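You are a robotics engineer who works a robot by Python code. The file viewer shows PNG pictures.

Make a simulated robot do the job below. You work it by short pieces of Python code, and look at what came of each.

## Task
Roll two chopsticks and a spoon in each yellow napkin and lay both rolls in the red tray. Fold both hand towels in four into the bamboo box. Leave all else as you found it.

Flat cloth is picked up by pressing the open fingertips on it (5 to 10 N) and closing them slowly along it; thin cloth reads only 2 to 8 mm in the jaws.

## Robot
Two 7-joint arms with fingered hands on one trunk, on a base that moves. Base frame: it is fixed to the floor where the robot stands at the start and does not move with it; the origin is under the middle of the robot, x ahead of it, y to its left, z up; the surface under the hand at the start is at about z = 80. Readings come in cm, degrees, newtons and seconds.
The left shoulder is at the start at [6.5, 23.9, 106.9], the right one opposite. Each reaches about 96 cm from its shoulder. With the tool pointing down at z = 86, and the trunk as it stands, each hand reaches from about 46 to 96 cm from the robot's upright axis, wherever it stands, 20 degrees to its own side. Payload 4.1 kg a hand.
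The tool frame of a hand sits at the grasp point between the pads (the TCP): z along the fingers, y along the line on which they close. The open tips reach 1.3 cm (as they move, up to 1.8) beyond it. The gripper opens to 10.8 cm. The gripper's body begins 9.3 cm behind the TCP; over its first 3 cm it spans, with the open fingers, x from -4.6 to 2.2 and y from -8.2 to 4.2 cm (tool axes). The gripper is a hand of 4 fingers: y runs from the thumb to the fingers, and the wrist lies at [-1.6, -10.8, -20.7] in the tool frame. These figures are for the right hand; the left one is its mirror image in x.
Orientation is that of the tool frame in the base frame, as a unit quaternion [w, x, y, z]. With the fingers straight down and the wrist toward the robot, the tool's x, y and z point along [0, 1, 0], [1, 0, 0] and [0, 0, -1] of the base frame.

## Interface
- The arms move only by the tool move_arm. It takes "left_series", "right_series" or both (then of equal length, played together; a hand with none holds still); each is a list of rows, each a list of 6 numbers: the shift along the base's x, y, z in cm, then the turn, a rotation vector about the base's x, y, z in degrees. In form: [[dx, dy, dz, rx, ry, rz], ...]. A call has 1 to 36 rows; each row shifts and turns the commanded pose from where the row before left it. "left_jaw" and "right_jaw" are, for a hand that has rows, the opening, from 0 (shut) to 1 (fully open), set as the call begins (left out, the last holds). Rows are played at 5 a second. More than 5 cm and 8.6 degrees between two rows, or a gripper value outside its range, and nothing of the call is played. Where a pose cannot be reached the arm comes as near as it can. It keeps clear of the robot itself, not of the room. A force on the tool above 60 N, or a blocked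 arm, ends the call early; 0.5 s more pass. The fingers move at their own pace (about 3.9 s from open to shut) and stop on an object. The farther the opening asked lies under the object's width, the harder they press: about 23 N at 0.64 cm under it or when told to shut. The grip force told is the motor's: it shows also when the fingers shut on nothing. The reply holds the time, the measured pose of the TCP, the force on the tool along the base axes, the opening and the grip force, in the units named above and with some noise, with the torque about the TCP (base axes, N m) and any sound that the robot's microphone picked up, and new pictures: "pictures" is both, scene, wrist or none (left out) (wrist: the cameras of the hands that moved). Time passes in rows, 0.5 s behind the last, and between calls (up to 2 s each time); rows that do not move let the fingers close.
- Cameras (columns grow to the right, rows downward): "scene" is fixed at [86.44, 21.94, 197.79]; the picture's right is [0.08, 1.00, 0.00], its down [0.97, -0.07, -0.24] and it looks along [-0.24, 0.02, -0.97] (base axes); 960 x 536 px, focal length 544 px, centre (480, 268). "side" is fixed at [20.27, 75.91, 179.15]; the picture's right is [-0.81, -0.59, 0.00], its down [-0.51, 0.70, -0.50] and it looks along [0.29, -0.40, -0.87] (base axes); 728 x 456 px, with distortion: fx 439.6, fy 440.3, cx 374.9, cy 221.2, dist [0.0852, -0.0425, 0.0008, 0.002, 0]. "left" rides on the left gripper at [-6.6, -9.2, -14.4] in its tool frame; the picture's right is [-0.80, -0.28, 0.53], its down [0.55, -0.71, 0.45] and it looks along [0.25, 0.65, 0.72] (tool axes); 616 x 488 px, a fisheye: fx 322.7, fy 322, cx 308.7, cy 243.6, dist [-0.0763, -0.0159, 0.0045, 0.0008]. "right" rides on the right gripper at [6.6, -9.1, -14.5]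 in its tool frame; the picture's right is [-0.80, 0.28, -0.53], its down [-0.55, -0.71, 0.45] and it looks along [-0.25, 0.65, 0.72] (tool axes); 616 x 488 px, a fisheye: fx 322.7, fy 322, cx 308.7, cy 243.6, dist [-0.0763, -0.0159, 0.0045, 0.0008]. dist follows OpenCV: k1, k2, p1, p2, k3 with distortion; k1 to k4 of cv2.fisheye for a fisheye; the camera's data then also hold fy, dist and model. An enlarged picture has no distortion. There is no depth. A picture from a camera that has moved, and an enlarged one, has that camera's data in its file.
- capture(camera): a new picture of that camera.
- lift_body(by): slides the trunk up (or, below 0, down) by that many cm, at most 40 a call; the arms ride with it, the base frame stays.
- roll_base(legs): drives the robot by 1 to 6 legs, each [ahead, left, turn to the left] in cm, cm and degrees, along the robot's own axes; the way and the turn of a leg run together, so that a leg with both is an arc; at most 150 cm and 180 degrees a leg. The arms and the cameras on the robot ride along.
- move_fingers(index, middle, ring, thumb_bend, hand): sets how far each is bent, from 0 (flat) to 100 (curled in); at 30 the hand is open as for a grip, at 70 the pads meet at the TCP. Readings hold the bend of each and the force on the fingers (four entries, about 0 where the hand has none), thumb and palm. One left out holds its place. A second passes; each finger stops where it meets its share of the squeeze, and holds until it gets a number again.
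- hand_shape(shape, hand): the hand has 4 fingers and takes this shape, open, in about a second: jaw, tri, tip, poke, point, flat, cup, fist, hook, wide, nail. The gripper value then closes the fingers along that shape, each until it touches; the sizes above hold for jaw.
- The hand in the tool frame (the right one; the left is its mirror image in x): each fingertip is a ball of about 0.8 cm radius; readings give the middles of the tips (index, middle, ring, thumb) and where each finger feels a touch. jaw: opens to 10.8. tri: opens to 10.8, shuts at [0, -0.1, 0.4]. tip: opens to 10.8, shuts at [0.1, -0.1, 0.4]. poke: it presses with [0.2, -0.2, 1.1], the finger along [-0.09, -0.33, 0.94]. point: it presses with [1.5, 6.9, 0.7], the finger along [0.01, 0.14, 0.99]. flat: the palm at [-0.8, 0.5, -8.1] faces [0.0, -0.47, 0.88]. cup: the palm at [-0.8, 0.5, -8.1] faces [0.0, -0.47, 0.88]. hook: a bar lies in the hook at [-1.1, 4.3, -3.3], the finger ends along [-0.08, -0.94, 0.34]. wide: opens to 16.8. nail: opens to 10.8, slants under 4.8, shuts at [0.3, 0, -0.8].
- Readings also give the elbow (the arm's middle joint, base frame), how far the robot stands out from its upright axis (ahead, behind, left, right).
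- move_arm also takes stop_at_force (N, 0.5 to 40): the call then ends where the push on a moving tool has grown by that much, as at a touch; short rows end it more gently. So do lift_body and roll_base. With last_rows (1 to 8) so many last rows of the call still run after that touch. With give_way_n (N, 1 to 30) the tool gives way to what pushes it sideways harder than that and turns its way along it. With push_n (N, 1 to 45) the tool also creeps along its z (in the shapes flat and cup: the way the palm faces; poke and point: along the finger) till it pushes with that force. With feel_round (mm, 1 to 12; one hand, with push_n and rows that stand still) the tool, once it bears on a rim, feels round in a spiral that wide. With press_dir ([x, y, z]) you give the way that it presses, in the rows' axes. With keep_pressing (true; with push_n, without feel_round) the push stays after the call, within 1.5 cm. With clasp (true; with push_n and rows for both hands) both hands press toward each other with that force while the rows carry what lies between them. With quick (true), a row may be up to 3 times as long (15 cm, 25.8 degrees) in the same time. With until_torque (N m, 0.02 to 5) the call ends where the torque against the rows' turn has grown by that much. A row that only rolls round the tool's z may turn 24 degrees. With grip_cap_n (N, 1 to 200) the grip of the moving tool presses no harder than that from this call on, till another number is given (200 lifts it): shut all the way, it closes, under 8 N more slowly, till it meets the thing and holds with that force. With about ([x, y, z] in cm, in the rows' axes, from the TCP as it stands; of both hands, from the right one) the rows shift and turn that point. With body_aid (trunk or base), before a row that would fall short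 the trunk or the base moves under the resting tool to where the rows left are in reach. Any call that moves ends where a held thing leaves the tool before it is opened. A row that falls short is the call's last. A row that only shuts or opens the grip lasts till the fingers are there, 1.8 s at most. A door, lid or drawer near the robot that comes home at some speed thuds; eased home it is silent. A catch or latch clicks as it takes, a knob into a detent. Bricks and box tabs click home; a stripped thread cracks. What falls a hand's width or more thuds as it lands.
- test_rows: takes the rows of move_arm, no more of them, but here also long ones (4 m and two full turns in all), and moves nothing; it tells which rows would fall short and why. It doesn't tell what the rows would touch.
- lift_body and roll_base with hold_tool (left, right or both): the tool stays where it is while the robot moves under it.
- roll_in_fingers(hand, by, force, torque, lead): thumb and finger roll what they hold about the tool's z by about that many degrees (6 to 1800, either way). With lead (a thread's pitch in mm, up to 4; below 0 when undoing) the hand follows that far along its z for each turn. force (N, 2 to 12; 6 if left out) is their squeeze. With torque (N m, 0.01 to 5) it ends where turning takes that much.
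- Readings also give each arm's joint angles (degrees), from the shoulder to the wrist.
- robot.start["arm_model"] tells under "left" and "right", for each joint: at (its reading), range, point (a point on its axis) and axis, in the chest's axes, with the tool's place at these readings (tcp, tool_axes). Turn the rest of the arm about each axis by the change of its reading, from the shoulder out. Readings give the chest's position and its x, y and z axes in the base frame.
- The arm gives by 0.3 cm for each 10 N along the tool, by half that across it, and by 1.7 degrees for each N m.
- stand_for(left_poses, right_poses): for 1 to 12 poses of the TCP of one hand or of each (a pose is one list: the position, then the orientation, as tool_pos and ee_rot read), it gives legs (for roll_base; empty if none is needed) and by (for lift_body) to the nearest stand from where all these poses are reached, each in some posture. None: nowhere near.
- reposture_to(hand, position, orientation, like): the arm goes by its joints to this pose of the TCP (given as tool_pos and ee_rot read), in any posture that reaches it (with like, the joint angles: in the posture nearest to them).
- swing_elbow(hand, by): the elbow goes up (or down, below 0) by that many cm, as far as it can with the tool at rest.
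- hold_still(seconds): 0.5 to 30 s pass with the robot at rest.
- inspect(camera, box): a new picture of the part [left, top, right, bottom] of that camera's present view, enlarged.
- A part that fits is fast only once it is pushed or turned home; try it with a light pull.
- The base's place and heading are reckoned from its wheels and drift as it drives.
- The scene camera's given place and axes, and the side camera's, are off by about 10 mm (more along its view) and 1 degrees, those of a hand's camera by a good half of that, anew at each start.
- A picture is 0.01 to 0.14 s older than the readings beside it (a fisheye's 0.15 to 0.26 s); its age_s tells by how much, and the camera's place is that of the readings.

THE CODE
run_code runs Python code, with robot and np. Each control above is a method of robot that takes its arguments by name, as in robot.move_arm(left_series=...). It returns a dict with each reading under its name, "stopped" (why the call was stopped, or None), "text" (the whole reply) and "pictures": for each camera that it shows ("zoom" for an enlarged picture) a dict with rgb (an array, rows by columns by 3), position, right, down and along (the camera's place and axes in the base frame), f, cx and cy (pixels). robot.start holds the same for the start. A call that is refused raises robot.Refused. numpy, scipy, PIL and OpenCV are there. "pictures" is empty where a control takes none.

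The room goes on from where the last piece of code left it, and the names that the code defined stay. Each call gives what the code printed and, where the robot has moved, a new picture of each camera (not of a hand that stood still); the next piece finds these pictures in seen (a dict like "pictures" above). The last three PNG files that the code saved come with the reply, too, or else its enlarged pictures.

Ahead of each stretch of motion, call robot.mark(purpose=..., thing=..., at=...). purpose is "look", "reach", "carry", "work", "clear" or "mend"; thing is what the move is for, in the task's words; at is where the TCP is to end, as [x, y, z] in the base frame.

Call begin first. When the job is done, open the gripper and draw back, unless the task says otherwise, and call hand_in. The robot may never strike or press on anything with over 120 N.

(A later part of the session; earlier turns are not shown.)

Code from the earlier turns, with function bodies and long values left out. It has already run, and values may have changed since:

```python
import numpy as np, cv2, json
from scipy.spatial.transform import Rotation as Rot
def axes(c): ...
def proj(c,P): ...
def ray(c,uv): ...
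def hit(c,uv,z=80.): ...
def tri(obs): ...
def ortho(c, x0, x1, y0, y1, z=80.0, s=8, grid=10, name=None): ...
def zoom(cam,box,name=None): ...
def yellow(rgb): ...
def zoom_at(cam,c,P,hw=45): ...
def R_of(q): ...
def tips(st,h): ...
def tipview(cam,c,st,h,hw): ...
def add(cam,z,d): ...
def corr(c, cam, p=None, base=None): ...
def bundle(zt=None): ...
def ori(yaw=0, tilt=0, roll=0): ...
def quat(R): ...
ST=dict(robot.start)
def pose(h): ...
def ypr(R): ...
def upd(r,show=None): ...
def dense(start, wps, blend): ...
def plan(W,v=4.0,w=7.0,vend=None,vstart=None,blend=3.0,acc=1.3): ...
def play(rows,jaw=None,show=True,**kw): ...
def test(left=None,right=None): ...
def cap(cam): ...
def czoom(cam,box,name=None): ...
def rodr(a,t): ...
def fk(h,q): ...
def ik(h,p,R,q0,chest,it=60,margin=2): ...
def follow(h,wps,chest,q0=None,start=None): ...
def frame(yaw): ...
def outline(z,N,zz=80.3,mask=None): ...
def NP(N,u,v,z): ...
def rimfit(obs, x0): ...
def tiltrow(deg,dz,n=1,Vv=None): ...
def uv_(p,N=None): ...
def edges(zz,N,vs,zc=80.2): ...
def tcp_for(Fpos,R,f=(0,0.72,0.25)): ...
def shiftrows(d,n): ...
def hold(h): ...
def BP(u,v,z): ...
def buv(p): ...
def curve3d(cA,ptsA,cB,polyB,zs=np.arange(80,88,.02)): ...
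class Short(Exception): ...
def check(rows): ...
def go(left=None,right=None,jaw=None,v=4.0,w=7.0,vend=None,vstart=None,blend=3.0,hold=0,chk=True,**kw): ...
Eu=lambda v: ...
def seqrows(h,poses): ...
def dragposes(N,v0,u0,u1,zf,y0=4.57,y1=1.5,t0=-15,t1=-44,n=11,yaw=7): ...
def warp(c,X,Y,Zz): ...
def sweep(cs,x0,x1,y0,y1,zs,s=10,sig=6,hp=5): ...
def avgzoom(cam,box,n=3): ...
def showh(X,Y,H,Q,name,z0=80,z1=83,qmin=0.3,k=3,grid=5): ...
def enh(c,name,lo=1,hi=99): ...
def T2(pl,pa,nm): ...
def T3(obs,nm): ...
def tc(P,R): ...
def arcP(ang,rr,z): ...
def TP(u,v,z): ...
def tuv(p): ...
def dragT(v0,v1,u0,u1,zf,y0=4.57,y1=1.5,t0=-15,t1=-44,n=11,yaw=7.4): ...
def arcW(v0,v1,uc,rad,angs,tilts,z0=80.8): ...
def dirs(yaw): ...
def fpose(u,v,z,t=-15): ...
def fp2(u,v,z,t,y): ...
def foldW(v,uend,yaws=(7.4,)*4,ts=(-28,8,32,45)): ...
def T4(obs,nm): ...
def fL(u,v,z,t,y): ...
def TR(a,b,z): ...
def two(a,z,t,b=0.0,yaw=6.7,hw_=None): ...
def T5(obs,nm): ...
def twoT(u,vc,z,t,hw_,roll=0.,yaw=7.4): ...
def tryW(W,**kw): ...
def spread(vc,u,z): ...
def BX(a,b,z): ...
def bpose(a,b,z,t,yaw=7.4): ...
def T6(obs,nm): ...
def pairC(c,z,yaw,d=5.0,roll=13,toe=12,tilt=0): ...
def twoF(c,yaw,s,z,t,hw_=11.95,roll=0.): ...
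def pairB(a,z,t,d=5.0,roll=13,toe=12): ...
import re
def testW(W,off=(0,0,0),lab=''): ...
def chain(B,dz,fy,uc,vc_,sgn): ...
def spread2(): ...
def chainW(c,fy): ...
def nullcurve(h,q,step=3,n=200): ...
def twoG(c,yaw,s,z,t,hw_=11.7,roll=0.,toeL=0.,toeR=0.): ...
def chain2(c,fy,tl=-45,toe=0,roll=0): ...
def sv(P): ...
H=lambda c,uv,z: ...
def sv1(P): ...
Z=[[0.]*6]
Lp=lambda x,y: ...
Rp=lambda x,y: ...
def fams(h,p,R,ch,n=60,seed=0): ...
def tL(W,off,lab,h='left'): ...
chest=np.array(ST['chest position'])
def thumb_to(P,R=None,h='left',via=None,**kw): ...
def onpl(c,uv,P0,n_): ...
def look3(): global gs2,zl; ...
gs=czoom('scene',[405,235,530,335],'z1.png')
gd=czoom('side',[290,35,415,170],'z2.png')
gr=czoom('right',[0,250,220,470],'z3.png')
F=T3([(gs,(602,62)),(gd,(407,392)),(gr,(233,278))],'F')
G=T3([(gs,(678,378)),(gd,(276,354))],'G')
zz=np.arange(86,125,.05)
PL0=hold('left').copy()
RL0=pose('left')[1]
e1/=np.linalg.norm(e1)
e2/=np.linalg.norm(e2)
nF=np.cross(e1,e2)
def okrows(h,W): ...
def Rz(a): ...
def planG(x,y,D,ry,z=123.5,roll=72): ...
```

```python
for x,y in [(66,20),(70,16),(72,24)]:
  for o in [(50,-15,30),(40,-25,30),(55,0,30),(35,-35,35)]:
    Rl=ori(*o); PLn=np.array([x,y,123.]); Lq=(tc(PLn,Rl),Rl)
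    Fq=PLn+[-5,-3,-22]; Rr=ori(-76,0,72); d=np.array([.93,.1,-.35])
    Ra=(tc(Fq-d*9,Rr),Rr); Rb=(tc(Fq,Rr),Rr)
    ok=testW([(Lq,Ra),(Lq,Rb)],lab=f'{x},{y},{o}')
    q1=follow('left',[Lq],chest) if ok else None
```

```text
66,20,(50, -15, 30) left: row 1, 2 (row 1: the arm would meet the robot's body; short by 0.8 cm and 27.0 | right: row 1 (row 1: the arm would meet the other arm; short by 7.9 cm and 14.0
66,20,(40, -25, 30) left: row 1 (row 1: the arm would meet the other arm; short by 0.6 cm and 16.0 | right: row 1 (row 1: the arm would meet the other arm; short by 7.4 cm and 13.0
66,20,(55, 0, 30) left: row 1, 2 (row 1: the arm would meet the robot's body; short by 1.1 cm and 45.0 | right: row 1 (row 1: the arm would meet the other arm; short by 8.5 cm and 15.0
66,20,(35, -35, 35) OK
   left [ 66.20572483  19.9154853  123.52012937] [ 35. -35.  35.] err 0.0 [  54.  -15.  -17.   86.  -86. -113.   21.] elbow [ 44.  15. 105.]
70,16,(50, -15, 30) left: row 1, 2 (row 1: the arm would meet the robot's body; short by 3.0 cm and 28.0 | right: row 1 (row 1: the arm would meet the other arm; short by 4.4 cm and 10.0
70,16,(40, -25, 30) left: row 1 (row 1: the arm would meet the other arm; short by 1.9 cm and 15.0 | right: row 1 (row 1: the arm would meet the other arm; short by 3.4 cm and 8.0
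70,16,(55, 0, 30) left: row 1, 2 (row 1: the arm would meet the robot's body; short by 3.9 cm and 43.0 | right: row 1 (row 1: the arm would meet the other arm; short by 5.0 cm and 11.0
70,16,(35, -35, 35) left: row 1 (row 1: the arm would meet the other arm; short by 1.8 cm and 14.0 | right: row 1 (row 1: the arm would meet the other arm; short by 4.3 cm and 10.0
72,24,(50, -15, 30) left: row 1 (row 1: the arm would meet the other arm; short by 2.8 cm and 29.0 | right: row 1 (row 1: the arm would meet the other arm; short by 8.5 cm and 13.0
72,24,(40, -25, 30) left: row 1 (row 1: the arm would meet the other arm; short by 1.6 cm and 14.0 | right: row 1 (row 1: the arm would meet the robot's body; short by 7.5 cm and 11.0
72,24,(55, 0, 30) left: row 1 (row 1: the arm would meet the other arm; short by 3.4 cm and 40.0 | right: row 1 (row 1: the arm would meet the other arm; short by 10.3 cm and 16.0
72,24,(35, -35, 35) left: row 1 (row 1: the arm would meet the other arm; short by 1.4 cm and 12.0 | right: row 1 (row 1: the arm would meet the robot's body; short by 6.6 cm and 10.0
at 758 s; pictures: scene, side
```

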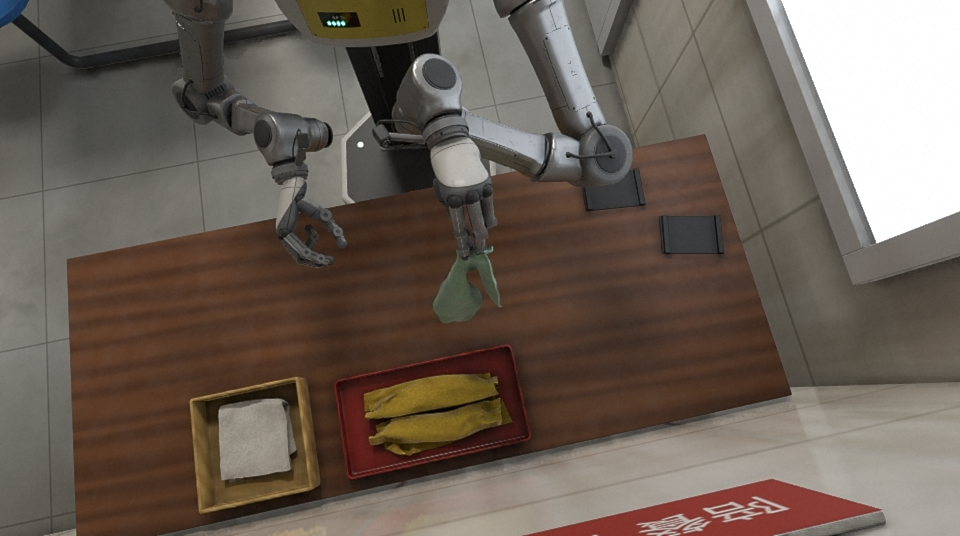

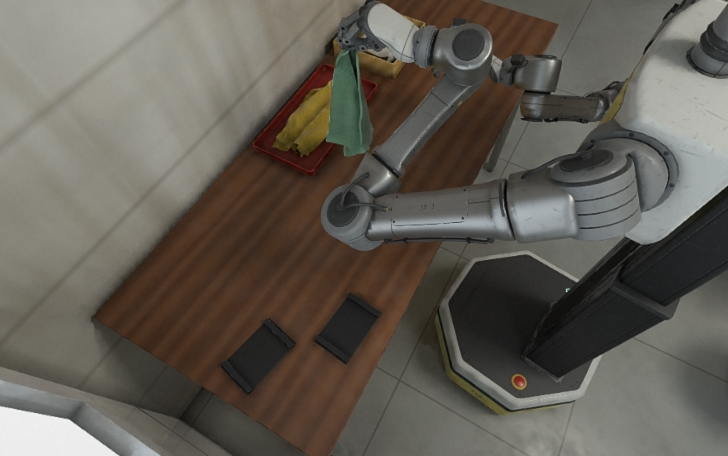

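```python
def shownull(h,q,st=5):
    o=nullcurve(h,q)
    for sg in o:
        print(sg)
        for q_,v_ in o[sg][::st]: print('  ',q_.round(0).tolist(),round(v_,1),(fk(h,q_)[2][3]+chest).round(0).tolist())
shownull('left',ST['left_joint angles'])
for o in [(50,-15,30),(70,-50,0)]:
    Rl=ori(*o); S=fams('left',tc([70,20,123],Rl),Rl,chest,n=50); print(o)
    for s_ in S[::2]: print('  ',s_[0].tolist(),s_[1].tolist(),s_[2])
```

```text
1
   [54.0, 36.0, -52.0, 138.0, -21.0, -115.0, 71.0] 0.4 [47.0, 46.0, 111.0]
   [59.0, 42.0, -58.0, 139.0, -16.0, -117.0, 80.0] 2.4 [48.0, 48.0, 115.0]
   [65.0, 47.0, -65.0, 141.0, -10.0, -119.0, 89.0] 3.6 [48.0, 50.0, 119.0]
   [71.0, 51.0, -73.0, 142.0, -5.0, -119.0, 98.0] 4.0 [48.0, 51.0, 124.0]
   [78.0, 54.0, -81.0, 143.0, -1.0, -119.0, 107.0] 3.7 [48.0, 51.0, 128.0]
   [86.0, 56.0, -90.0, 144.0, 4.0, -118.0, 115.0] 2.7 [48.0, 51.0, 132.0]
   [94.0, 58.0, -99.0, 145.0, 8.0, -116.0, 123.0] 1.1 [47.0, 51.0, 137.0]
   [102.0, 58.0, -108.0, 146.0, 11.0, -114.0, 130.0] 1.7 [47.0, 50.0, 141.0]
   [110.0, 57.0, -117.0, 146.0, 14.0, -111.0, 138.0] 2.2 [46.0, 48.0, 145.0]
   [118.0, 55.0, -126.0, 147.0, 17.0, -108.0, 145.0] 2.6 [45.0, 46.0, 149.0]
   [126.0, 52.0, -134.0, 147.0, 20.0, -104.0, 153.0] 2.8 [44.0, 43.0, 152.0]
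   [134.0, 47.0, -142.0, 147.0, 22.0, -100.0, 160.0] 3.0 [42.0, 39.0, 156.0]
   [140.0, 41.0, -150.0, 147.0, 24.0, -95.0, 168.0] 3.0 [40.0, 35.0, 158.0]
   [146.0, 34.0, -157.0, 147.0, 25.0, -89.0, 176.0] 9.6 [38.0, 30.0, 161.0]
-1
   [52.0, 33.0, -49.0, 138.0, -23.0, -114.0, 67.0] 0.0 [47.0, 45.0, 109.0]
   [48.0, 26.0, -43.0, 136.0, -28.0, -111.0, 58.0] 0.0 [46.0, 41.0, 105.0]
   [44.0, 19.0, -37.0, 135.0, -33.0, -107.0, 49.0] 0.0 [44.0, 37.0, 102.0]
   [41.0, 11.0, -32.0, 134.0, -38.0, -102.0, 40.0] 0.0 [43.0, 33.0, 99.0]
   [38.0, 2.0, -27.0, 133.0, -41.0, -97.0, 31.0] 0.0 [40.0, 28.0, 97.0]
   [36.0, -6.0, -22.0, 133.0, -45.0, -90.0, 23.0] 0.0 [38.0, 23.0, 97.0]
   [34.0, -16.0, -17.0, 132.0, -47.0, -84.0, 15.0] 0.0 [36.0, 17.0, 97.0]
   [33.0, -25.0, -12.0, 132.0, -49.0, -77.0, 7.0] 1.9 [33.0, 12.0, 98.0]
   [33.0, -34.0, -7.0, 132.0, -50.0, -70.0, -1.0] 11.2 [31.0, 7.0, 100.0]
(50, -15, 30)
   [124.0, 25.0, -118.0, 66.0, -87.0, 113.0, -86.0] [48.0, 26.0, 149.0] 2.0
   [125.0, 27.0, -115.0, 90.0, 102.0, -113.0, 119.0] [48.0, 27.0, 150.0] 2.0
   [127.0, 25.0, -119.0, 90.0, 104.0, -109.0, 118.0] [47.0, 26.0, 151.0] 6.0
   [135.0, 17.0, -142.0, 66.0, -66.0, 97.0, -89.0] [45.0, 20.0, 153.0] 5.0
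(70, -50, 0)
   [52.0, -21.0, -11.0, 100.0, 74.0, 104.0, -146.0] [41.0, 12.0, 105.0] 2.0
   [52.0, -20.0, -11.0, 100.0, 74.0, 105.0, -146.0] [41.0, 12.0, 105.0] 3.0
   [54.0, -21.0, -5.0, 77.0, -100.0, -105.0, 57.0] [42.0, 12.0, 106.0] 2.0
   [54.0, -20.0, -6.0, 77.0, -100.0, -105.0, 57.0] [42.0, 12.0, 106.0] 3.0
   [54.0, -21.0, -5.0, 77.0, -100.0, -105.0, 57.0] [42.0, 12.0, 106.0] 2.0
   [54.0, -21.0, -5.0, 77.0, -101.0, -104.0, 57.0] [42.0, 12.0, 106.0] 2.0
   [131.0, 13.0, -132.0, 77.0, -90.0, 113.0, -43.0] [46.0, 18.0, 150.0] 2.0
   [131.0, 13.0, -132.0, 77.0, -90.0, 113.0, -43.0] [46.0, 18.0, 150.0] 2.0
   [133.0, 11.0, -136.0, 77.0, -86.0, 109.0, -43.0] [45.0, 16.0, 151.0] 6.0
   [132.0, 15.0, -130.0, 102.0, 99.0, -113.0, 161.0] [45.0, 18.0, 151.0] 2.0
at 758 s; pictures: none, as the robot has not moved
```

```python
res=[]
for x,y in [(76,12),(80,8),(80,14),(84,12)]:
  for D in (25,35):
    for ry in (-80,-90,-100):
        Lq,Ra,Rb=planG(x,y,D,ry,z=125)
        Rm=(np.array([Ra[0][0]-6,Ra[0][1]-6,Ra[0][2]]),ori((ry-42)/2,0,68))
        a={'left_series':seqrows('left',[Lq,Lq,Lq]),'right_series':seqrows('right',[Rm,Ra,Rb])}
        t=robot.test_rows(**a)['text']
        print(x,y,D,ry,'mismatch',153-D+ry,'OK' if 'short' not in t else re.findall(r'(\w+) hand would fall short: (row[^(]*)\(row \d+: ([^;]*)',t))
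    q1=follow('left',[Lq],chest)
```

```text
76 12 25 -80 mismatch 48 [('right', 'row 2, 3 ', "the arm would meet the robot's body")]
76 12 25 -90 mismatch 38 [('right', 'row 2, 3 ', "the arm would meet the robot's body")]
76 12 25 -100 mismatch 28 [('right', 'row 2, 3 ', "the arm would meet the robot's body")]
   left [ 75.92777455  12.01436476 125.56087177] [ 35.  -50.   -0.2] err 0.0 [  62.    3.  -41.   90.  -47. -113.   63.] elbow [ 49.  24. 109.]
76 12 35 -80 mismatch 38 [('right', 'row 2, 3 ', 'the arm would meet the other arm')]
76 12 35 -90 mismatch 28 [('right', 'row 2, 3 ', "the arm would meet the robot's body")]
76 12 35 -100 mismatch 18 [('left', 'row 1, 2 ', 'the arm would meet the other arm'), ('right', 'row 2 ', "the arm would meet the robot's body")]
   left [ 75.9263774   12.00160471 125.56087177] [ 45.  -50.   -0.2] err 0.0 [  63.   -5.  -34.   79.  -59. -113.   62.] elbow [ 48.  19. 109.]
80 8 25 -80 mismatch 48 [('right', 'row 2, 3 ', 'the arm would meet the other arm')]
80 8 25 -90 mismatch 38 [('right', 'row 2, 3 ', 'the arm would meet the other arm')]
80 8 25 -100 mismatch 28 [('right', 'row 2, 3 ', "the arm would meet the robot's body")]
   left [ 79.92777455   8.01436476 125.56087177] [ 35.  -50.   -0.2] err 0.0 [  69.    2.  -46.   78.  -38. -112.   73.] elbow [ 51.  22. 113.]
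80 8 35 -80 mismatch 38 [('right', 'row 2, 3 ', 'the arm would meet the other arm')]
80 8 35 -90 mismatch 28 [('right', 'row 2, 3 ', 'the arm would meet the other arm')]
80 8 35 -100 mismatch 18 [('right', 'row 2, 3 ', 'the arm would meet the other arm')]
   left [ 79.9263774    8.00160471 125.56087177] [ 45.  -50.   -0.2] err 0.0 [  70.   -5.  -38.   66.  -50. -113.   72.] elbow [ 50.  17. 114.]
80 14 25 -80 mismatch 48 [('right', 'row 2, 3 ', "the arm would meet the robot's body")]
80 14 25 -90 mismatch 38 [('right', 'row 2, 3 ', "the arm would meet the robot's body")]
80 14 25 -100 mismatch 28 [('right', 'row 2, 3 ', "the arm would meet the robot's body")]
   left [ 79.92777455  14.01436476 125.56087177] [ 35.  -50.   -0.2] err 0.0 [  66.   10.  -46.   87.  -36. -113.   71.] elbow [ 51.  28. 112.]
80 14 35 -80 mismatch 38 [('right', 'row 2, 3 ', "the arm would meet the robot's body")]
80 14 35 -90 mismatch 28 [('right', 'row 2, 3 ', "the arm would meet the robot's body")]
80 14 35 -100 mismatch 18 [('right', 'row 2, 3 ', "the arm would meet the robot's body")]
   left [ 79.9263774   14.00160471 125.56087177] [ 45.  -50.   -0.2] err 0.0 [  66.    2.  -38.   76.  -48. -113.   69.] elbow [ 50.  22. 112.]
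84 12 25 -80 mismatch 48 [('right', 'row 2, 3 ', 'the arm would meet the other arm')]
84 12 25 -90 mismatch 38 [('right', 'row 2, 3 ', "the arm would meet the robot's body")]
84 12 25 -100 mismatch 28 [('right', 'row 2, 3 ', "the arm would meet the robot's body")]
   left [ 83.92777455  12.01436476 125.56087177] [ 35.  -50.   -0.2] err 0.0 [  71.   10.  -49.   77.  -29. -109.   78.] elbow [ 52.  26. 115.]
84 12 35 -80 mismatch 38 [('right', 'row 2, 3 ', 'the arm would meet the other arm')]
84 12 35 -90 mismatch 28 [('right', 'row 2, 3 ', 'the arm would meet the other arm')]
84 12 35 -100 mismatch 18 [('right', 'row 2, 3 ', "the arm would meet the robot's body")]
   left [ 83.9263774   12.00160471 125.56087177] [ 45.  -50.   -0.2] err 0.0 [  73.    3.  -44.   65.  -38. -112.   78.] elbow [ 52.  22. 116.]
at 758 s; pictures: scene, side
```

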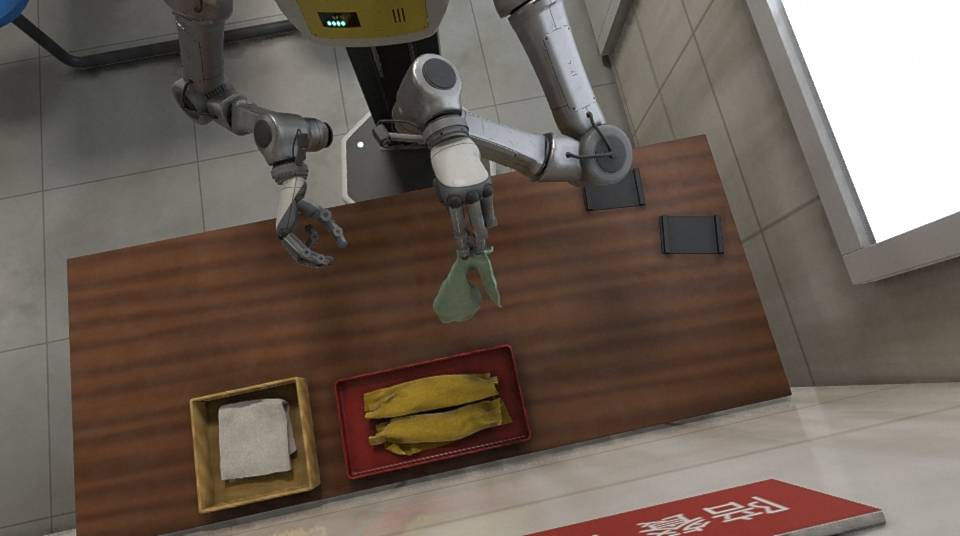

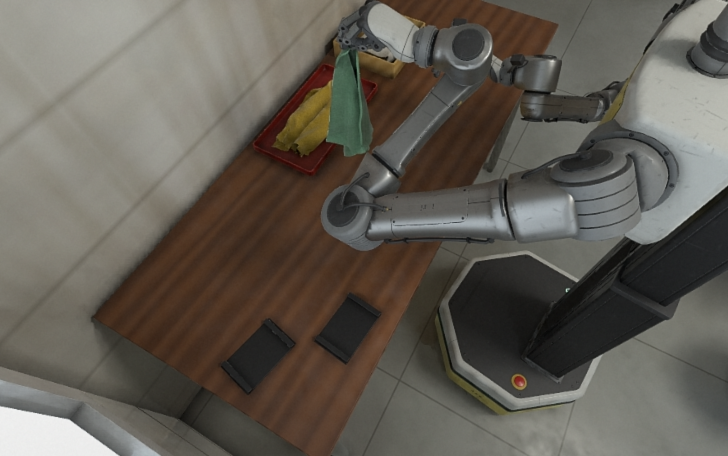

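```python
q1=follow('left',[(tc([73,20,124],RL0),RL0)],chest); shownull('left',q1,6)
o=nullcurve('left',q1); qh=[q_ for sg in o for q_,v_ in o[sg] if v_==0 and abs((fk('left',q_)[2][3]+chest)[2]-146)<1][0]; print(qh.round(0))
for x,y in [(73,20),(73,10),(73,4)]:
  for oo in [(55,-50,0),(65,-50,0),(50,-30,20),(60,-15,20)]:
    Rl=ori(*oo); follow('left',[(tc([x,y,123],Rl),Rl)],chest,q0=qh)
for P,ry in [((67,8,102),-85),((67,2,102),-92)]:
    S=fams('right',np.array(P,float),ori(ry,0,70),chest,n=40); print(P,ry)
    for s_ in S[::2]: print('  ',s_[0].tolist(),s_[1].tolist(),s_[2])
```

```text
left [ 72.94061233  20.04354269 124.56087177] [ 10.  -50.   -0.2] err 0.0 [  55.   34.  -49.  125.  -19. -105.   72.] elbow [ 48.  44. 111.]
1
   [56.0, 35.0, -50.0, 126.0, -17.0, -105.0, 74.0] 0.0 [48.0, 45.0, 112.0]
   [63.0, 42.0, -59.0, 127.0, -11.0, -107.0, 84.0] 0.0 [49.0, 48.0, 117.0]
   [70.0, 47.0, -68.0, 129.0, -5.0, -108.0, 95.0] 0.0 [49.0, 49.0, 122.0]
   [78.0, 52.0, -78.0, 130.0, 0.0, -108.0, 105.0] 0.0 [49.0, 50.0, 128.0]
   [87.0, 54.0, -89.0, 131.0, 5.0, -107.0, 114.0] 0.0 [49.0, 50.0, 133.0]
   [97.0, 55.0, -100.0, 132.0, 10.0, -105.0, 123.0] 0.0 [48.0, 49.0, 138.0]
   [107.0, 55.0, -112.0, 133.0, 14.0, -102.0, 132.0] 0.0 [47.0, 47.0, 143.0]
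   [116.0, 53.0, -123.0, 133.0, 18.0, -98.0, 141.0] 0.0 [46.0, 45.0, 147.0]
   [125.0, 49.0, -133.0, 134.0, 21.0, -94.0, 150.0] 0.0 [45.0, 41.0, 152.0]
   [134.0, 43.0, -143.0, 134.0, 24.0, -89.0, 159.0] 0.0 [43.0, 37.0, 156.0]
   [141.0, 35.0, -152.0, 134.0, 26.0, -82.0, 169.0] 5.3 [41.0, 31.0, 159.0]
-1
   [54.0, 32.0, -47.0, 125.0, -20.0, -104.0, 70.0] 0.0 [48.0, 44.0, 110.0]
   [49.0, 24.0, -39.0, 124.0, -26.0, -101.0, 59.0] 0.0 [46.0, 40.0, 106.0]
   [45.0, 15.0, -32.0, 122.0, -32.0, -96.0, 49.0] 0.0 [45.0, 35.0, 102.0]
   [42.0, 5.0, -25.0, 121.0, -37.0, -90.0, 39.0] 0.0 [43.0, 29.0, 99.0]
   [40.0, -5.0, -18.0, 120.0, -41.0, -83.0, 29.0] 0.0 [40.0, 23.0, 98.0]
   [39.0, -16.0, -11.0, 120.0, -45.0, -76.0, 20.0] 0.0 [38.0, 17.0, 99.0]
   [39.0, -27.0, -3.0, 119.0, -48.0, -68.0, 10.0] 3.7 [35.0, 11.0, 100.0]
[ 112.   54. -117.  133.   16. -100.  136.]
   left [ 72.92829155  19.98740902 123.56098072] [ 55. -50.  -0.] err 0.0 [ 128.   23. -126.  110.   79. -113.  159.] elbow [ 47.  24. 151.]
   left [ 72.93156736  19.97514827 123.56098072] [ 65. -50.  -0.] err 0.0 [ 129.   17. -129.  101.   90. -113.  158.] elbow [ 47.  21. 150.]
   left [ 73.16206183  20.05561684 123.53911291] [ 50. -30.  20.] err 0.0 [ 124.   26. -117.   96.   90. -113.  132.] elbow [ 48.  27. 150.]
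   left [ 73.21720769  20.19942125 123.48275458] [ 60. -15.  20.] err 0.0 [ 122.   28. -112.   84.  101. -113.  126.] elbow [ 49.  28. 149.]
   left [ 72.92829155   9.98740902 123.56098072] [ 55. -50.  -0.] err 0.0 [ 129.   10. -123.   95.   87. -113.  154.] elbow [ 46.  16. 149.]
   left [ 72.93156736   9.97514827 123.56098072] [ 65. -50.  -0.] err 0.0 [ 131.    3. -128.   84.   98. -113.  151.] elbow [ 45.  12. 147.]
   left [ 73.16206183  10.05561684 123.53911291] [ 50. -30.  20.] err 0.0 [ 126.   11. -117.   79.   97. -113.  128.] elbow [ 47.  17. 148.]
   left [ 73.21720769  10.19942125 123.48275458] [ 60. -15.  20.] err 0.0 [ 125.   11. -116.   66.  109. -113.  122.] elbow [ 48.  17. 147.]
   left [ 72.92829155   3.98740902 123.56098072] [ 55. -50.  -0.] err 0.0 [ 130.    1. -123.   84.   90. -113.  149.] elbow [ 44.  10. 147.]
   left [ 72.93156736   3.97514827 123.56098072] [ 65. -50.  -0.] err 0.0 [ 131.   -7. -131.   71.  102. -113.  144.] elbow [ 43.   6. 144.]
   left [ 73.16206183   4.05561684 123.53911291] [ 50. -30.  20.] err 0.0 [ 127.    1. -120.   65.  101. -113.  122.] elbow [ 45.  11. 145.]
   left [ 73.21720769   4.19942125 123.48275458] [ 60. -15.  20.] err 0.0 [ 126.   -2. -124.   48.  117. -113.  113.] elbow [ 45.   9. 143.]
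(67, 8, 102) -85
   [7.0, -21.0, -35.0, 114.0, 101.0, 77.0, -65.0] [21.0, -2.0, 91.0] 2.0
   [10.0, -21.0, -37.0, 90.0, -84.0, -78.0, 138.0] [22.0, -1.0, 92.0] 2.0
   [26.0, -4.0, -55.0, 92.0, -62.0, -103.0, 145.0] [32.0, -10.0, 92.0] 12.0
   [32.0, 0.0, -61.0, 94.0, -54.0, -110.0, 150.0] [36.0, -13.0, 94.0] 5.0
   [103.0, 4.0, -113.0, 94.0, -129.0, 113.0, 39.0] [52.0, -4.0, 132.0] 2.0
(67, 2, 102) -92
   [6.0, -21.0, -30.0, 117.0, 98.0, 77.0, -65.0] [20.0, -2.0, 91.0] 2.0
   [6.0, -21.0, -30.0, 117.0, 98.0, 77.0, -65.0] [20.0, -2.0, 91.0] 2.0
   [24.0, -2.0, -51.0, 95.0, -64.0, -105.0, 144.0] [32.0, -12.0, 92.0] 10.0
   [30.0, 3.0, -57.0, 96.0, -56.0, -113.0, 149.0] [35.0, -15.0, 93.0] 2.0
   [103.0, 8.0, -117.0, 97.0, -124.0, 113.0, 44.0] [53.0, -6.0, 133.0] 2.0
at 758 s; pictures: none, as the robot has not moved
```

```python
robot.mark(purpose='carry',thing='green hand towel (turn its next corner toward the right hand)',at=[73.,14.,124.5])
r=go(left=[(tc([73,17,124],RL0),RL0)],v=1.6,w=4,vstart=0.6,vend=0.5)
print(ST['left_joint angles'],ST['left_elbow'])
r=upd(robot.swing_elbow(hand='left',by=36),['left']); print(r['stopped'],ST['left_joint angles'],ST['left_elbow'])
for x,y,D,ry in [(73,14,55,-85),(73,14,55,-78),(73,10,55,-88),(73,17,60,-80),(73,10,50,-85)]:
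    Lq,Ra,Rb=planG(x,y,D,ry,z=124)
    Rm=(np.array([Ra[0][0]-3,Ra[0][1]-5,Ra[0][2]]),ori((ry-42)/2,0,68))
    testW([(Lq,Rm),(Lq,Ra),(Lq,Rb)],lab=f'{x},{y},{D},{ry} mismatch {153-D+ry}')
```

```text
t 760.4 left [72.93, 17.09, 124.53] ypr [ 10.6 -49.9  -0.2] F [-1.6, -0.5, 2.7] w 0.0 g 14.2 ff [0.1, 0.0, 0.1, 0.0, 0.1, 0.0]
[53.4, 22.2, -43.8, 121.0, -26.9, -104.4, 62.2] [47.8, 37.9, 107.0]
t 762.7 left [72.98, 17.07, 124.45] ypr [ 10.6 -50.   -0.4] F [-2.1, -0.4, 2.9] w 0.0 g 14.2 ff [0.1, 0.0, 0.0, 0.0, 0.0, 0.1]
None [106.8, 49.8, -108.7, 131.0, 17.4, -105.8, 132.0] [48.7, 44.7, 142.3]
73,14,55,-85 mismatch 13 OK
73,14,55,-78 mismatch 20 OK
73,10,55,-88 mismatch 10 left: row 1, 2, 3 (row 1: the arm would meet the robot's body; short by 0.7 cm and 6.0
73,17,60,-80 mismatch 13 OK
73,10,50,-85 mismatch 18 OK
at 765 s; pictures: scene, left, side
```

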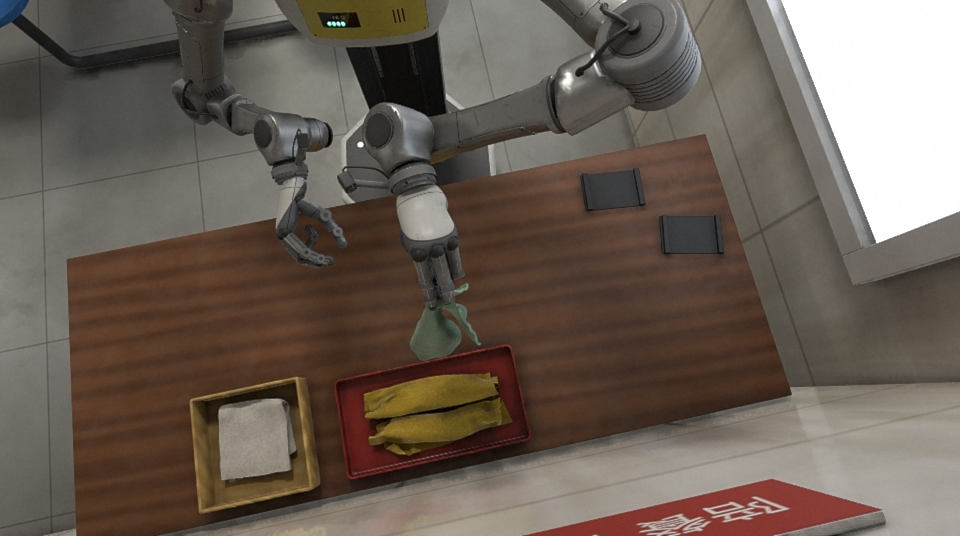

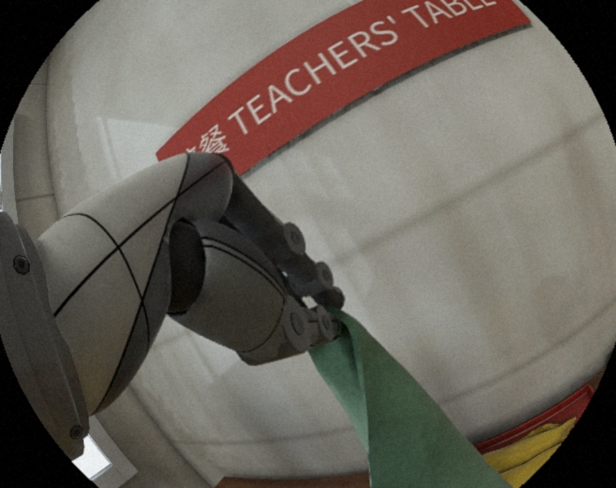

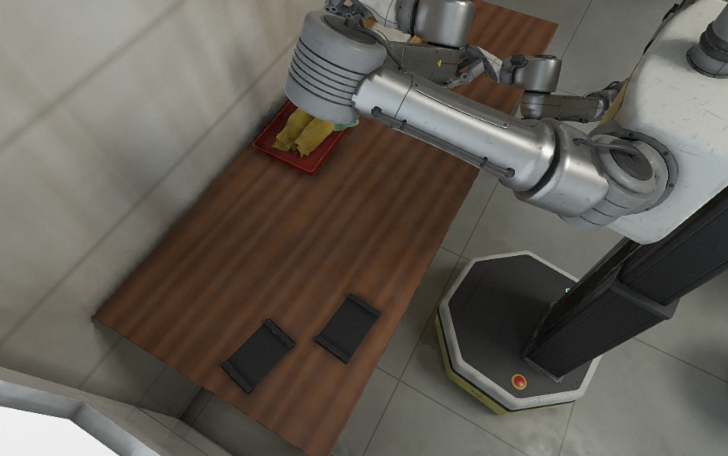

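```python
Lq,Ra,Rb=planG(73,15,55,-82,z=124)
Lm=(tc([73,16,124],Rz(28)*RL0),Rz(28)*RL0)
Rm=(np.array([Ra[0][0]-3,Ra[0][1]-6,Ra[0][2]-1.5]),ori(-62,0,68))
print(Ra[0],Rb[0])
robot.mark(purpose='reach',thing='green hand towel (second corner)',at=[float(x) for x in Rb[0]])
r=go(left=[Lm,Lq],right=[Rm,Ra],jaw={'right':0.4},v=2.0,w=3.5,vstart=0.6,vend=0.35,hold=4)
print(ST['left_joint angles'],ST['left_elbow'],ST['right_joint angles'],ST['right_elbow'])
```

```text
[ 60.67445276  13.22879209 105.35421426] [ 67.93026223  11.37006824 102.54380955]
t 771.1 left [72.85, 14.99, 124.62] ypr [ 64.8 -49.7  -0.1] F [0.5, 0.3, 2.3] w 0.0 g 13.9 ff [0.0, 0.1, 0.0, 0.0, 0.0, 0.1]
t 771.1 right [60.68, 13.26, 105.36] ypr [-82.1  -0.2  71.9] F [-1.3, -0.8, 0.0] w 4.06 g 0.1 ff [0.0, 0.0, 0.0, 0.0, 0.1, 0.1]
[130.5, 11.7, -126.4, 93.7, 93.7, -114.5, 154.8] [45.5, 17.0, 149.7] [31.9, -5.7, -66.6, 97.4, -60.4, -115.9, 145.0] [34.1, -8.5, 94.0]
at 771 s; pictures: scene, right, left, side
```

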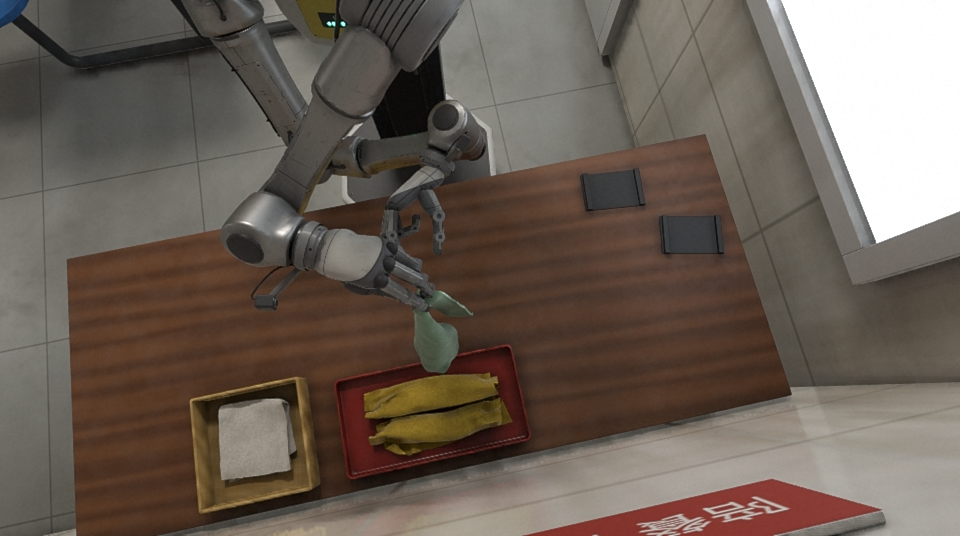

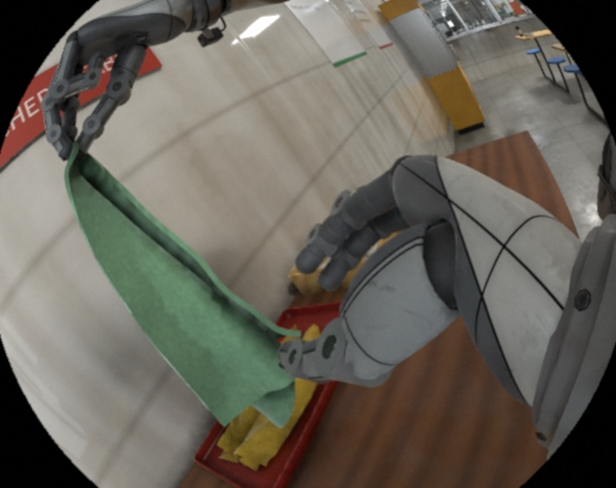

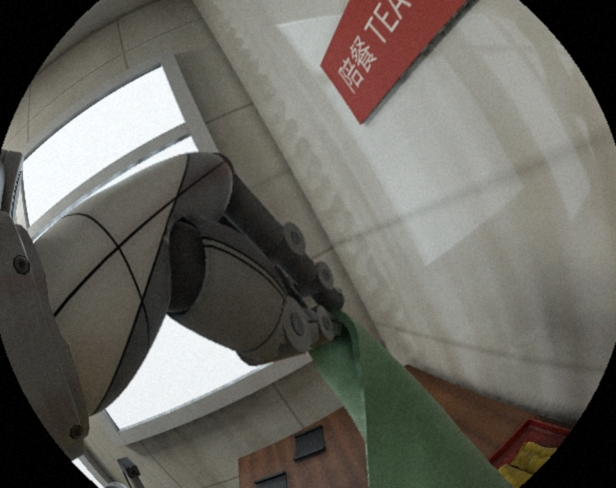

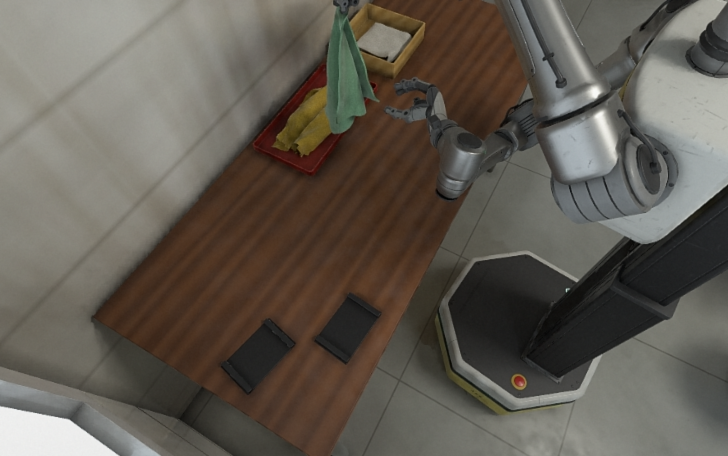

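```python
gd=czoom('side',[325,50,435,140],'z1.png'); gr=czoom('right',[190,230,370,410],'z2.png'); gl=czoom('left',[330,360,520,488],'z3.png')
Fp=hold('left')+Rz(55).apply(F-PL0); print(Fp,proj(gd,Fp[None]),proj(gr,Fp[None]),proj(gl,Fp[None]))
```

```text
[ 65.54530911  11.89797081 101.33971604] [[364.26589105 246.97678943]] [[398.90695753 288.08885628]] [[ 87.41325802 570.20740701]]
at 772 s; pictures: z1.png, z2.png, z3.png
```

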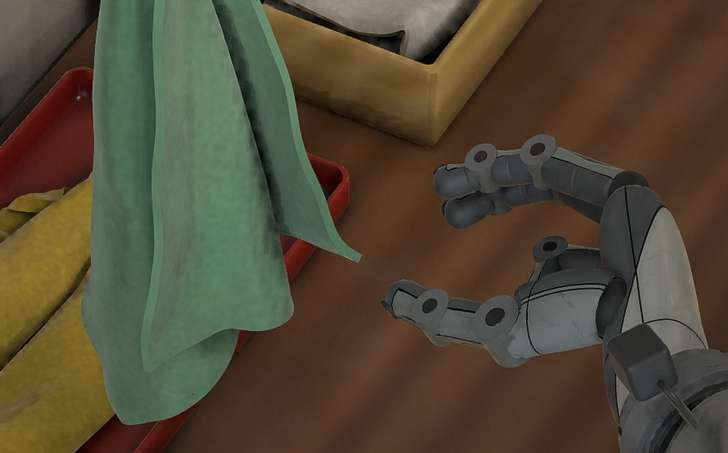

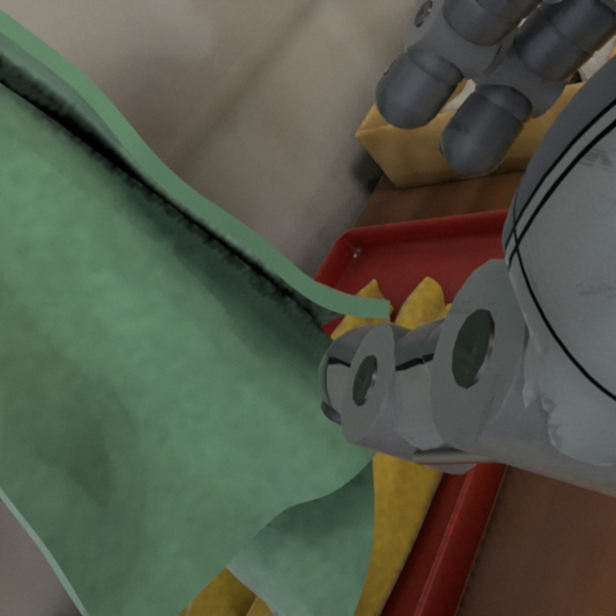

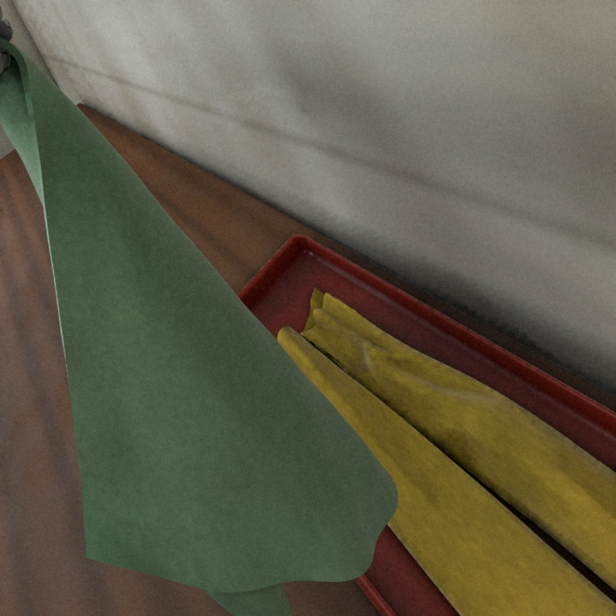

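```python
F2=T3([(gd,(360,259)),(gr,(389,311)),(gl,(87,558))],'F')
zz=np.arange(90,126,.05)
Et=curve3d(gd,[(340,243),(328,222),(312,180),(298,135),(288,85),(268,30)],gr,[(389,311),(340,302),(305,285),(250,243),(190,198),(150,162),(100,100),(0,20)],zz); print(Et.round(2))
Eb=curve3d(gd,[(340,256),(320,247),(300,238),(280,232)],gl,[(87,558),(140,575),(200,589),(260,586),(330,581),(370,568)],zz); print(Eb.round(2))
T3([(gd,(290,322)),(gr,(368,460))],'mid fold bottom')
T3([(gd,(450,182)),(gr,(412,92))],'index'); T3([(gd,(460,211)),(gr,(476,140))],'middle'); print(np.round(tips(ST,'right'),2))
print(proj(gd,np.array(tips(ST,'right'))).round(0),proj(gr,np.array(tips(ST,'right'))).round(0))
```

```text
F [ 65.56  12.39 101.05] [0.13, 0.16, 0.07]
[[ 66.04  13.14 102.3    0.19]
 [ 66.56  13.37 103.5    0.36]
 [ 67.35  13.48 105.7    0.77]
 [ 68.11  13.45 107.9    0.94]
 [ 68.88  13.08 110.05   0.83]
 [ 69.93  13.02 112.45   1.62]]
[[ 66.86  12.04 100.1    0.72]
 [ 68.4   11.56  99.4    0.95]
 [ 69.95  11.12  98.75   1.11]
 [ 71.33  10.93  98.2    1.14]]
mid fold bottom [67.81 14.85 97.49] [0.02, 0.02]
index [ 61.67  10.67 106.62] [0.06, 0.06]
middle [ 61.3   10.3  104.78] [0.04, 0.04]
[[ 61.81  10.64 106.41]
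 [ 61.47  10.31 104.74]
 [ 54.15  12.8  104.61]
 [ 60.31  16.21 104.7 ]]
[[449. 183.]
 [458. 210.]
 [562. 315.]
 [404. 299.]] [[413. 101.]
 [471. 144.]
 [752. 241.]
 [370. 379.]]
at 772 s; pictures: none, as the robot has not moved
```

```python
Mf=curve3d(gd,[(292,305),(283,260),(272,205),(258,155),(243,100),(228,45)],gr,[(372,450),(350,390),(325,338),(250,272),(150,192),(0,82)],zz); print(Mf.round(2))
e1n=Et[1,:3]-F2; e1n/=np.linalg.norm(e1n); e2n=Eb[1,:3]-F2; e2n-=e1n*(e1n@e2n); e2n/=np.linalg.norm(e2n); nn=np.cross(e1n,e2n); print(e1n.round(2),e2n.round(2),nn.round(2))
Pq=F2+e1n*2.1+e2n*1.6; print(Pq.round(2))
p,R=pose('right'); ft=[R.inv().apply(np.array(t)-p) for t in tips(ST,'right')]; print(np.round(ft,2))
for ry,ro in [(-82,72),(-88,68),(-92,66)]:
    Rr=ori(ry,0,ro); T_=tc(Pq,Rr); tp=[T_+Rr.apply(f) for f in ft]
    print(ry,okrows('right',[(T_,Rr)]),np.round(tp[3],2),'off-plane',[round((t-F2)@nn,2) for t in (tp[0],tp[1],tp[3])])
```

```text
[[ 68.17  14.2   97.85   0.78]
 [ 69.65  12.9   98.9    0.52]
 [ 70.48  12.54 101.7    0.96]
 [ 71.09  12.67 104.55   1.04]
 [ 71.5   13.06 107.85   0.74]
 [ 71.83  13.5  111.05   0.62]]
[0.35 0.35 0.87] [ 0.93 -0.18 -0.31] [ 0.05  0.92 -0.39]
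[ 67.8   12.84 102.38]
[[ 0.86  2.89  0.4 ]
 [-0.87  2.94  0.55]
 [-2.66 -0.8  -5.98]
 [-0.22 -3.03  0.24]]
-82 True [ 67.12  15.35 101.9 ] off-plane [np.float64(-3.26), np.float64(-2.92), np.float64(2.47)]
-88 True [ 67.35  15.4  101.92] off-plane [np.float64(-3.32), np.float64(-2.97), np.float64(2.52)]
-92 True [ 67.52  15.43 101.93] off-plane [np.float64(-3.35), np.float64(-2.98), np.float64(2.55)]
at 772 s; pictures: scene, side
```

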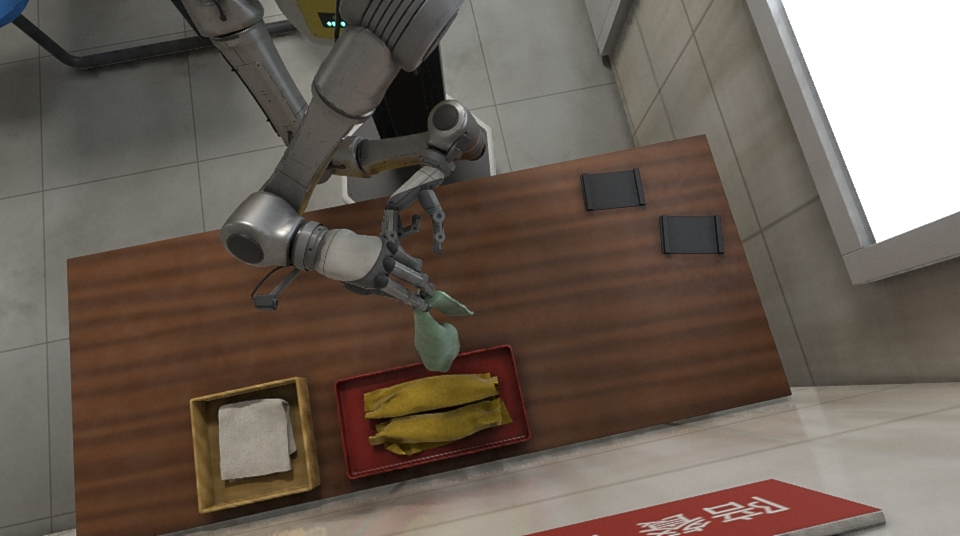

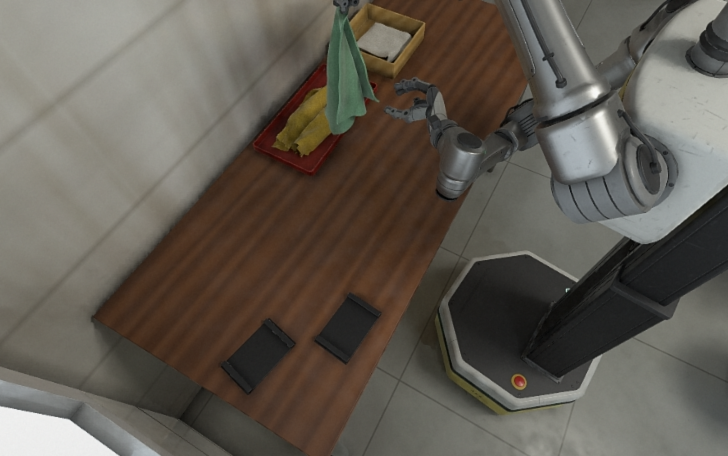

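```python
Rr=ori(-85,0,70); Tq=tc(Pq+[0,-0.1,0],Rr)
r=go(right=[(Tq-np.array([3.6,-0.35,-1.2]),Rr),(Tq,Rr)],v=1.0,w=2,vstart=0.6,vend=0.4,blend=1,hold=1)
gd=czoom('side',[325,50,435,140],'z1.png'); gr=czoom('right',[210,210,390,390],'z2.png')
print(np.round(tips(ST,'right'),2))
```

```text
t 774.0 right [67.48, 12.3, 102.56] ypr [-85.    0.2  70.5] F [-2.6, 1.1, -0.5] w 4.06 g 0.1 ff [0.0, 0.0, 0.1, 0.0, 0.0, 0.0]
[[ 68.5    9.62 103.57]
 [ 68.1    9.32 101.91]
 [ 60.91  12.18 101.97]
 [ 67.25  15.27 101.92]]
at 774 s; pictures: scene, right, side, z1.png, z2.png
```

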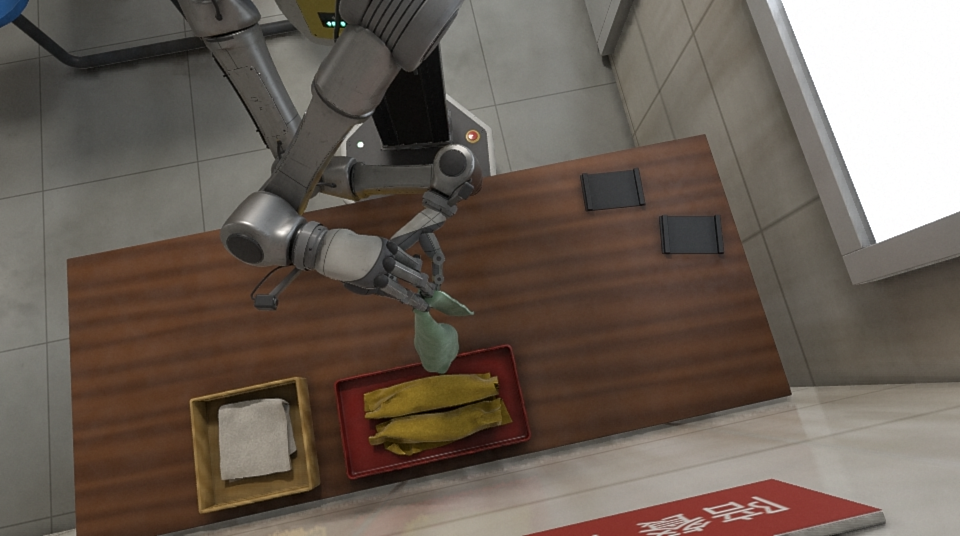

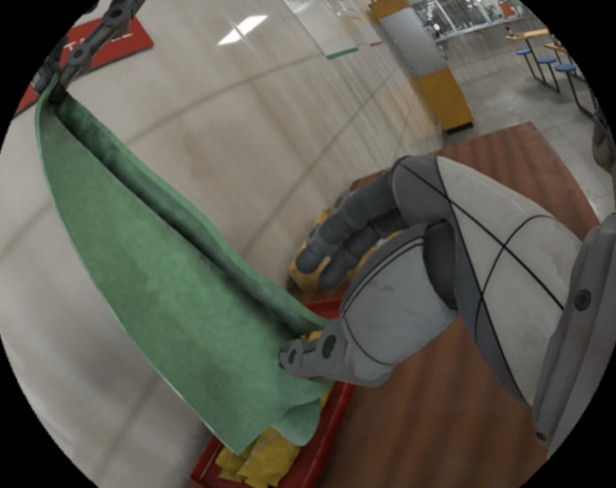

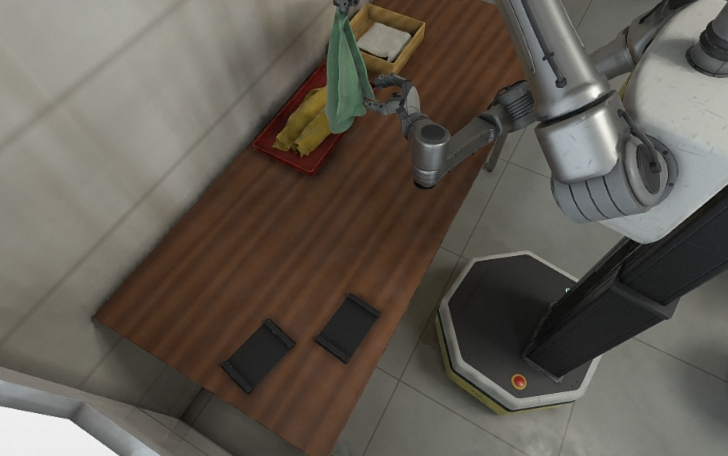

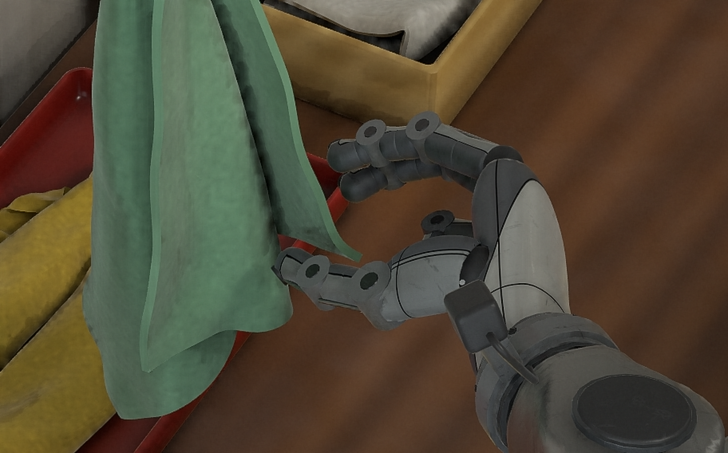

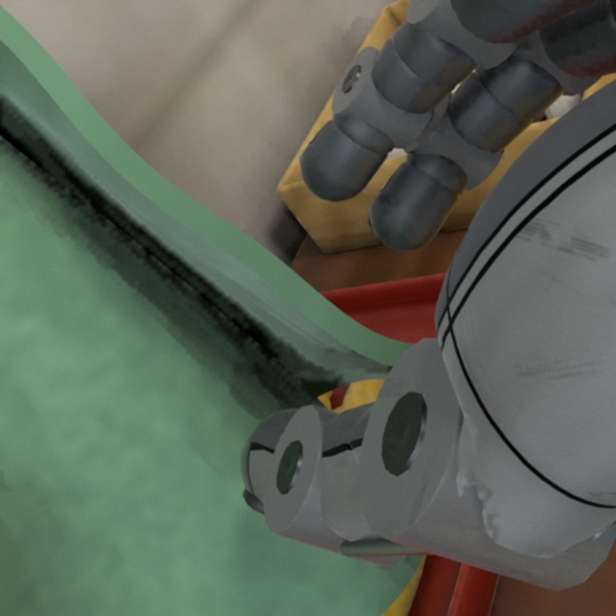

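```python
robot.mark(purpose='work',thing='green hand towel (pinch the second corner)',at=[float(x) for x in pose('right')[0]])
r=play({'right':Z*8},jaw=0.0,grip_cap_n=14)
gd=czoom('side',[325,50,435,140],'z1.png'); gr=czoom('right',[210,210,390,390],'z2.png')
print(np.linalg.norm(hold('left')-hold('right')))
```

```text
t 778.2 right [67.48, 12.3, 102.57] ypr [-85.    0.2  70.5] F [-2.5, 1.1, -0.3] w 0.0 g 14.2 ff [0.0, 0.0, 0.1, 0.0, 0.0, 0.0]
22.372193719813904
at 778 s; pictures: scene, right, side, z1.png, z2.png
```

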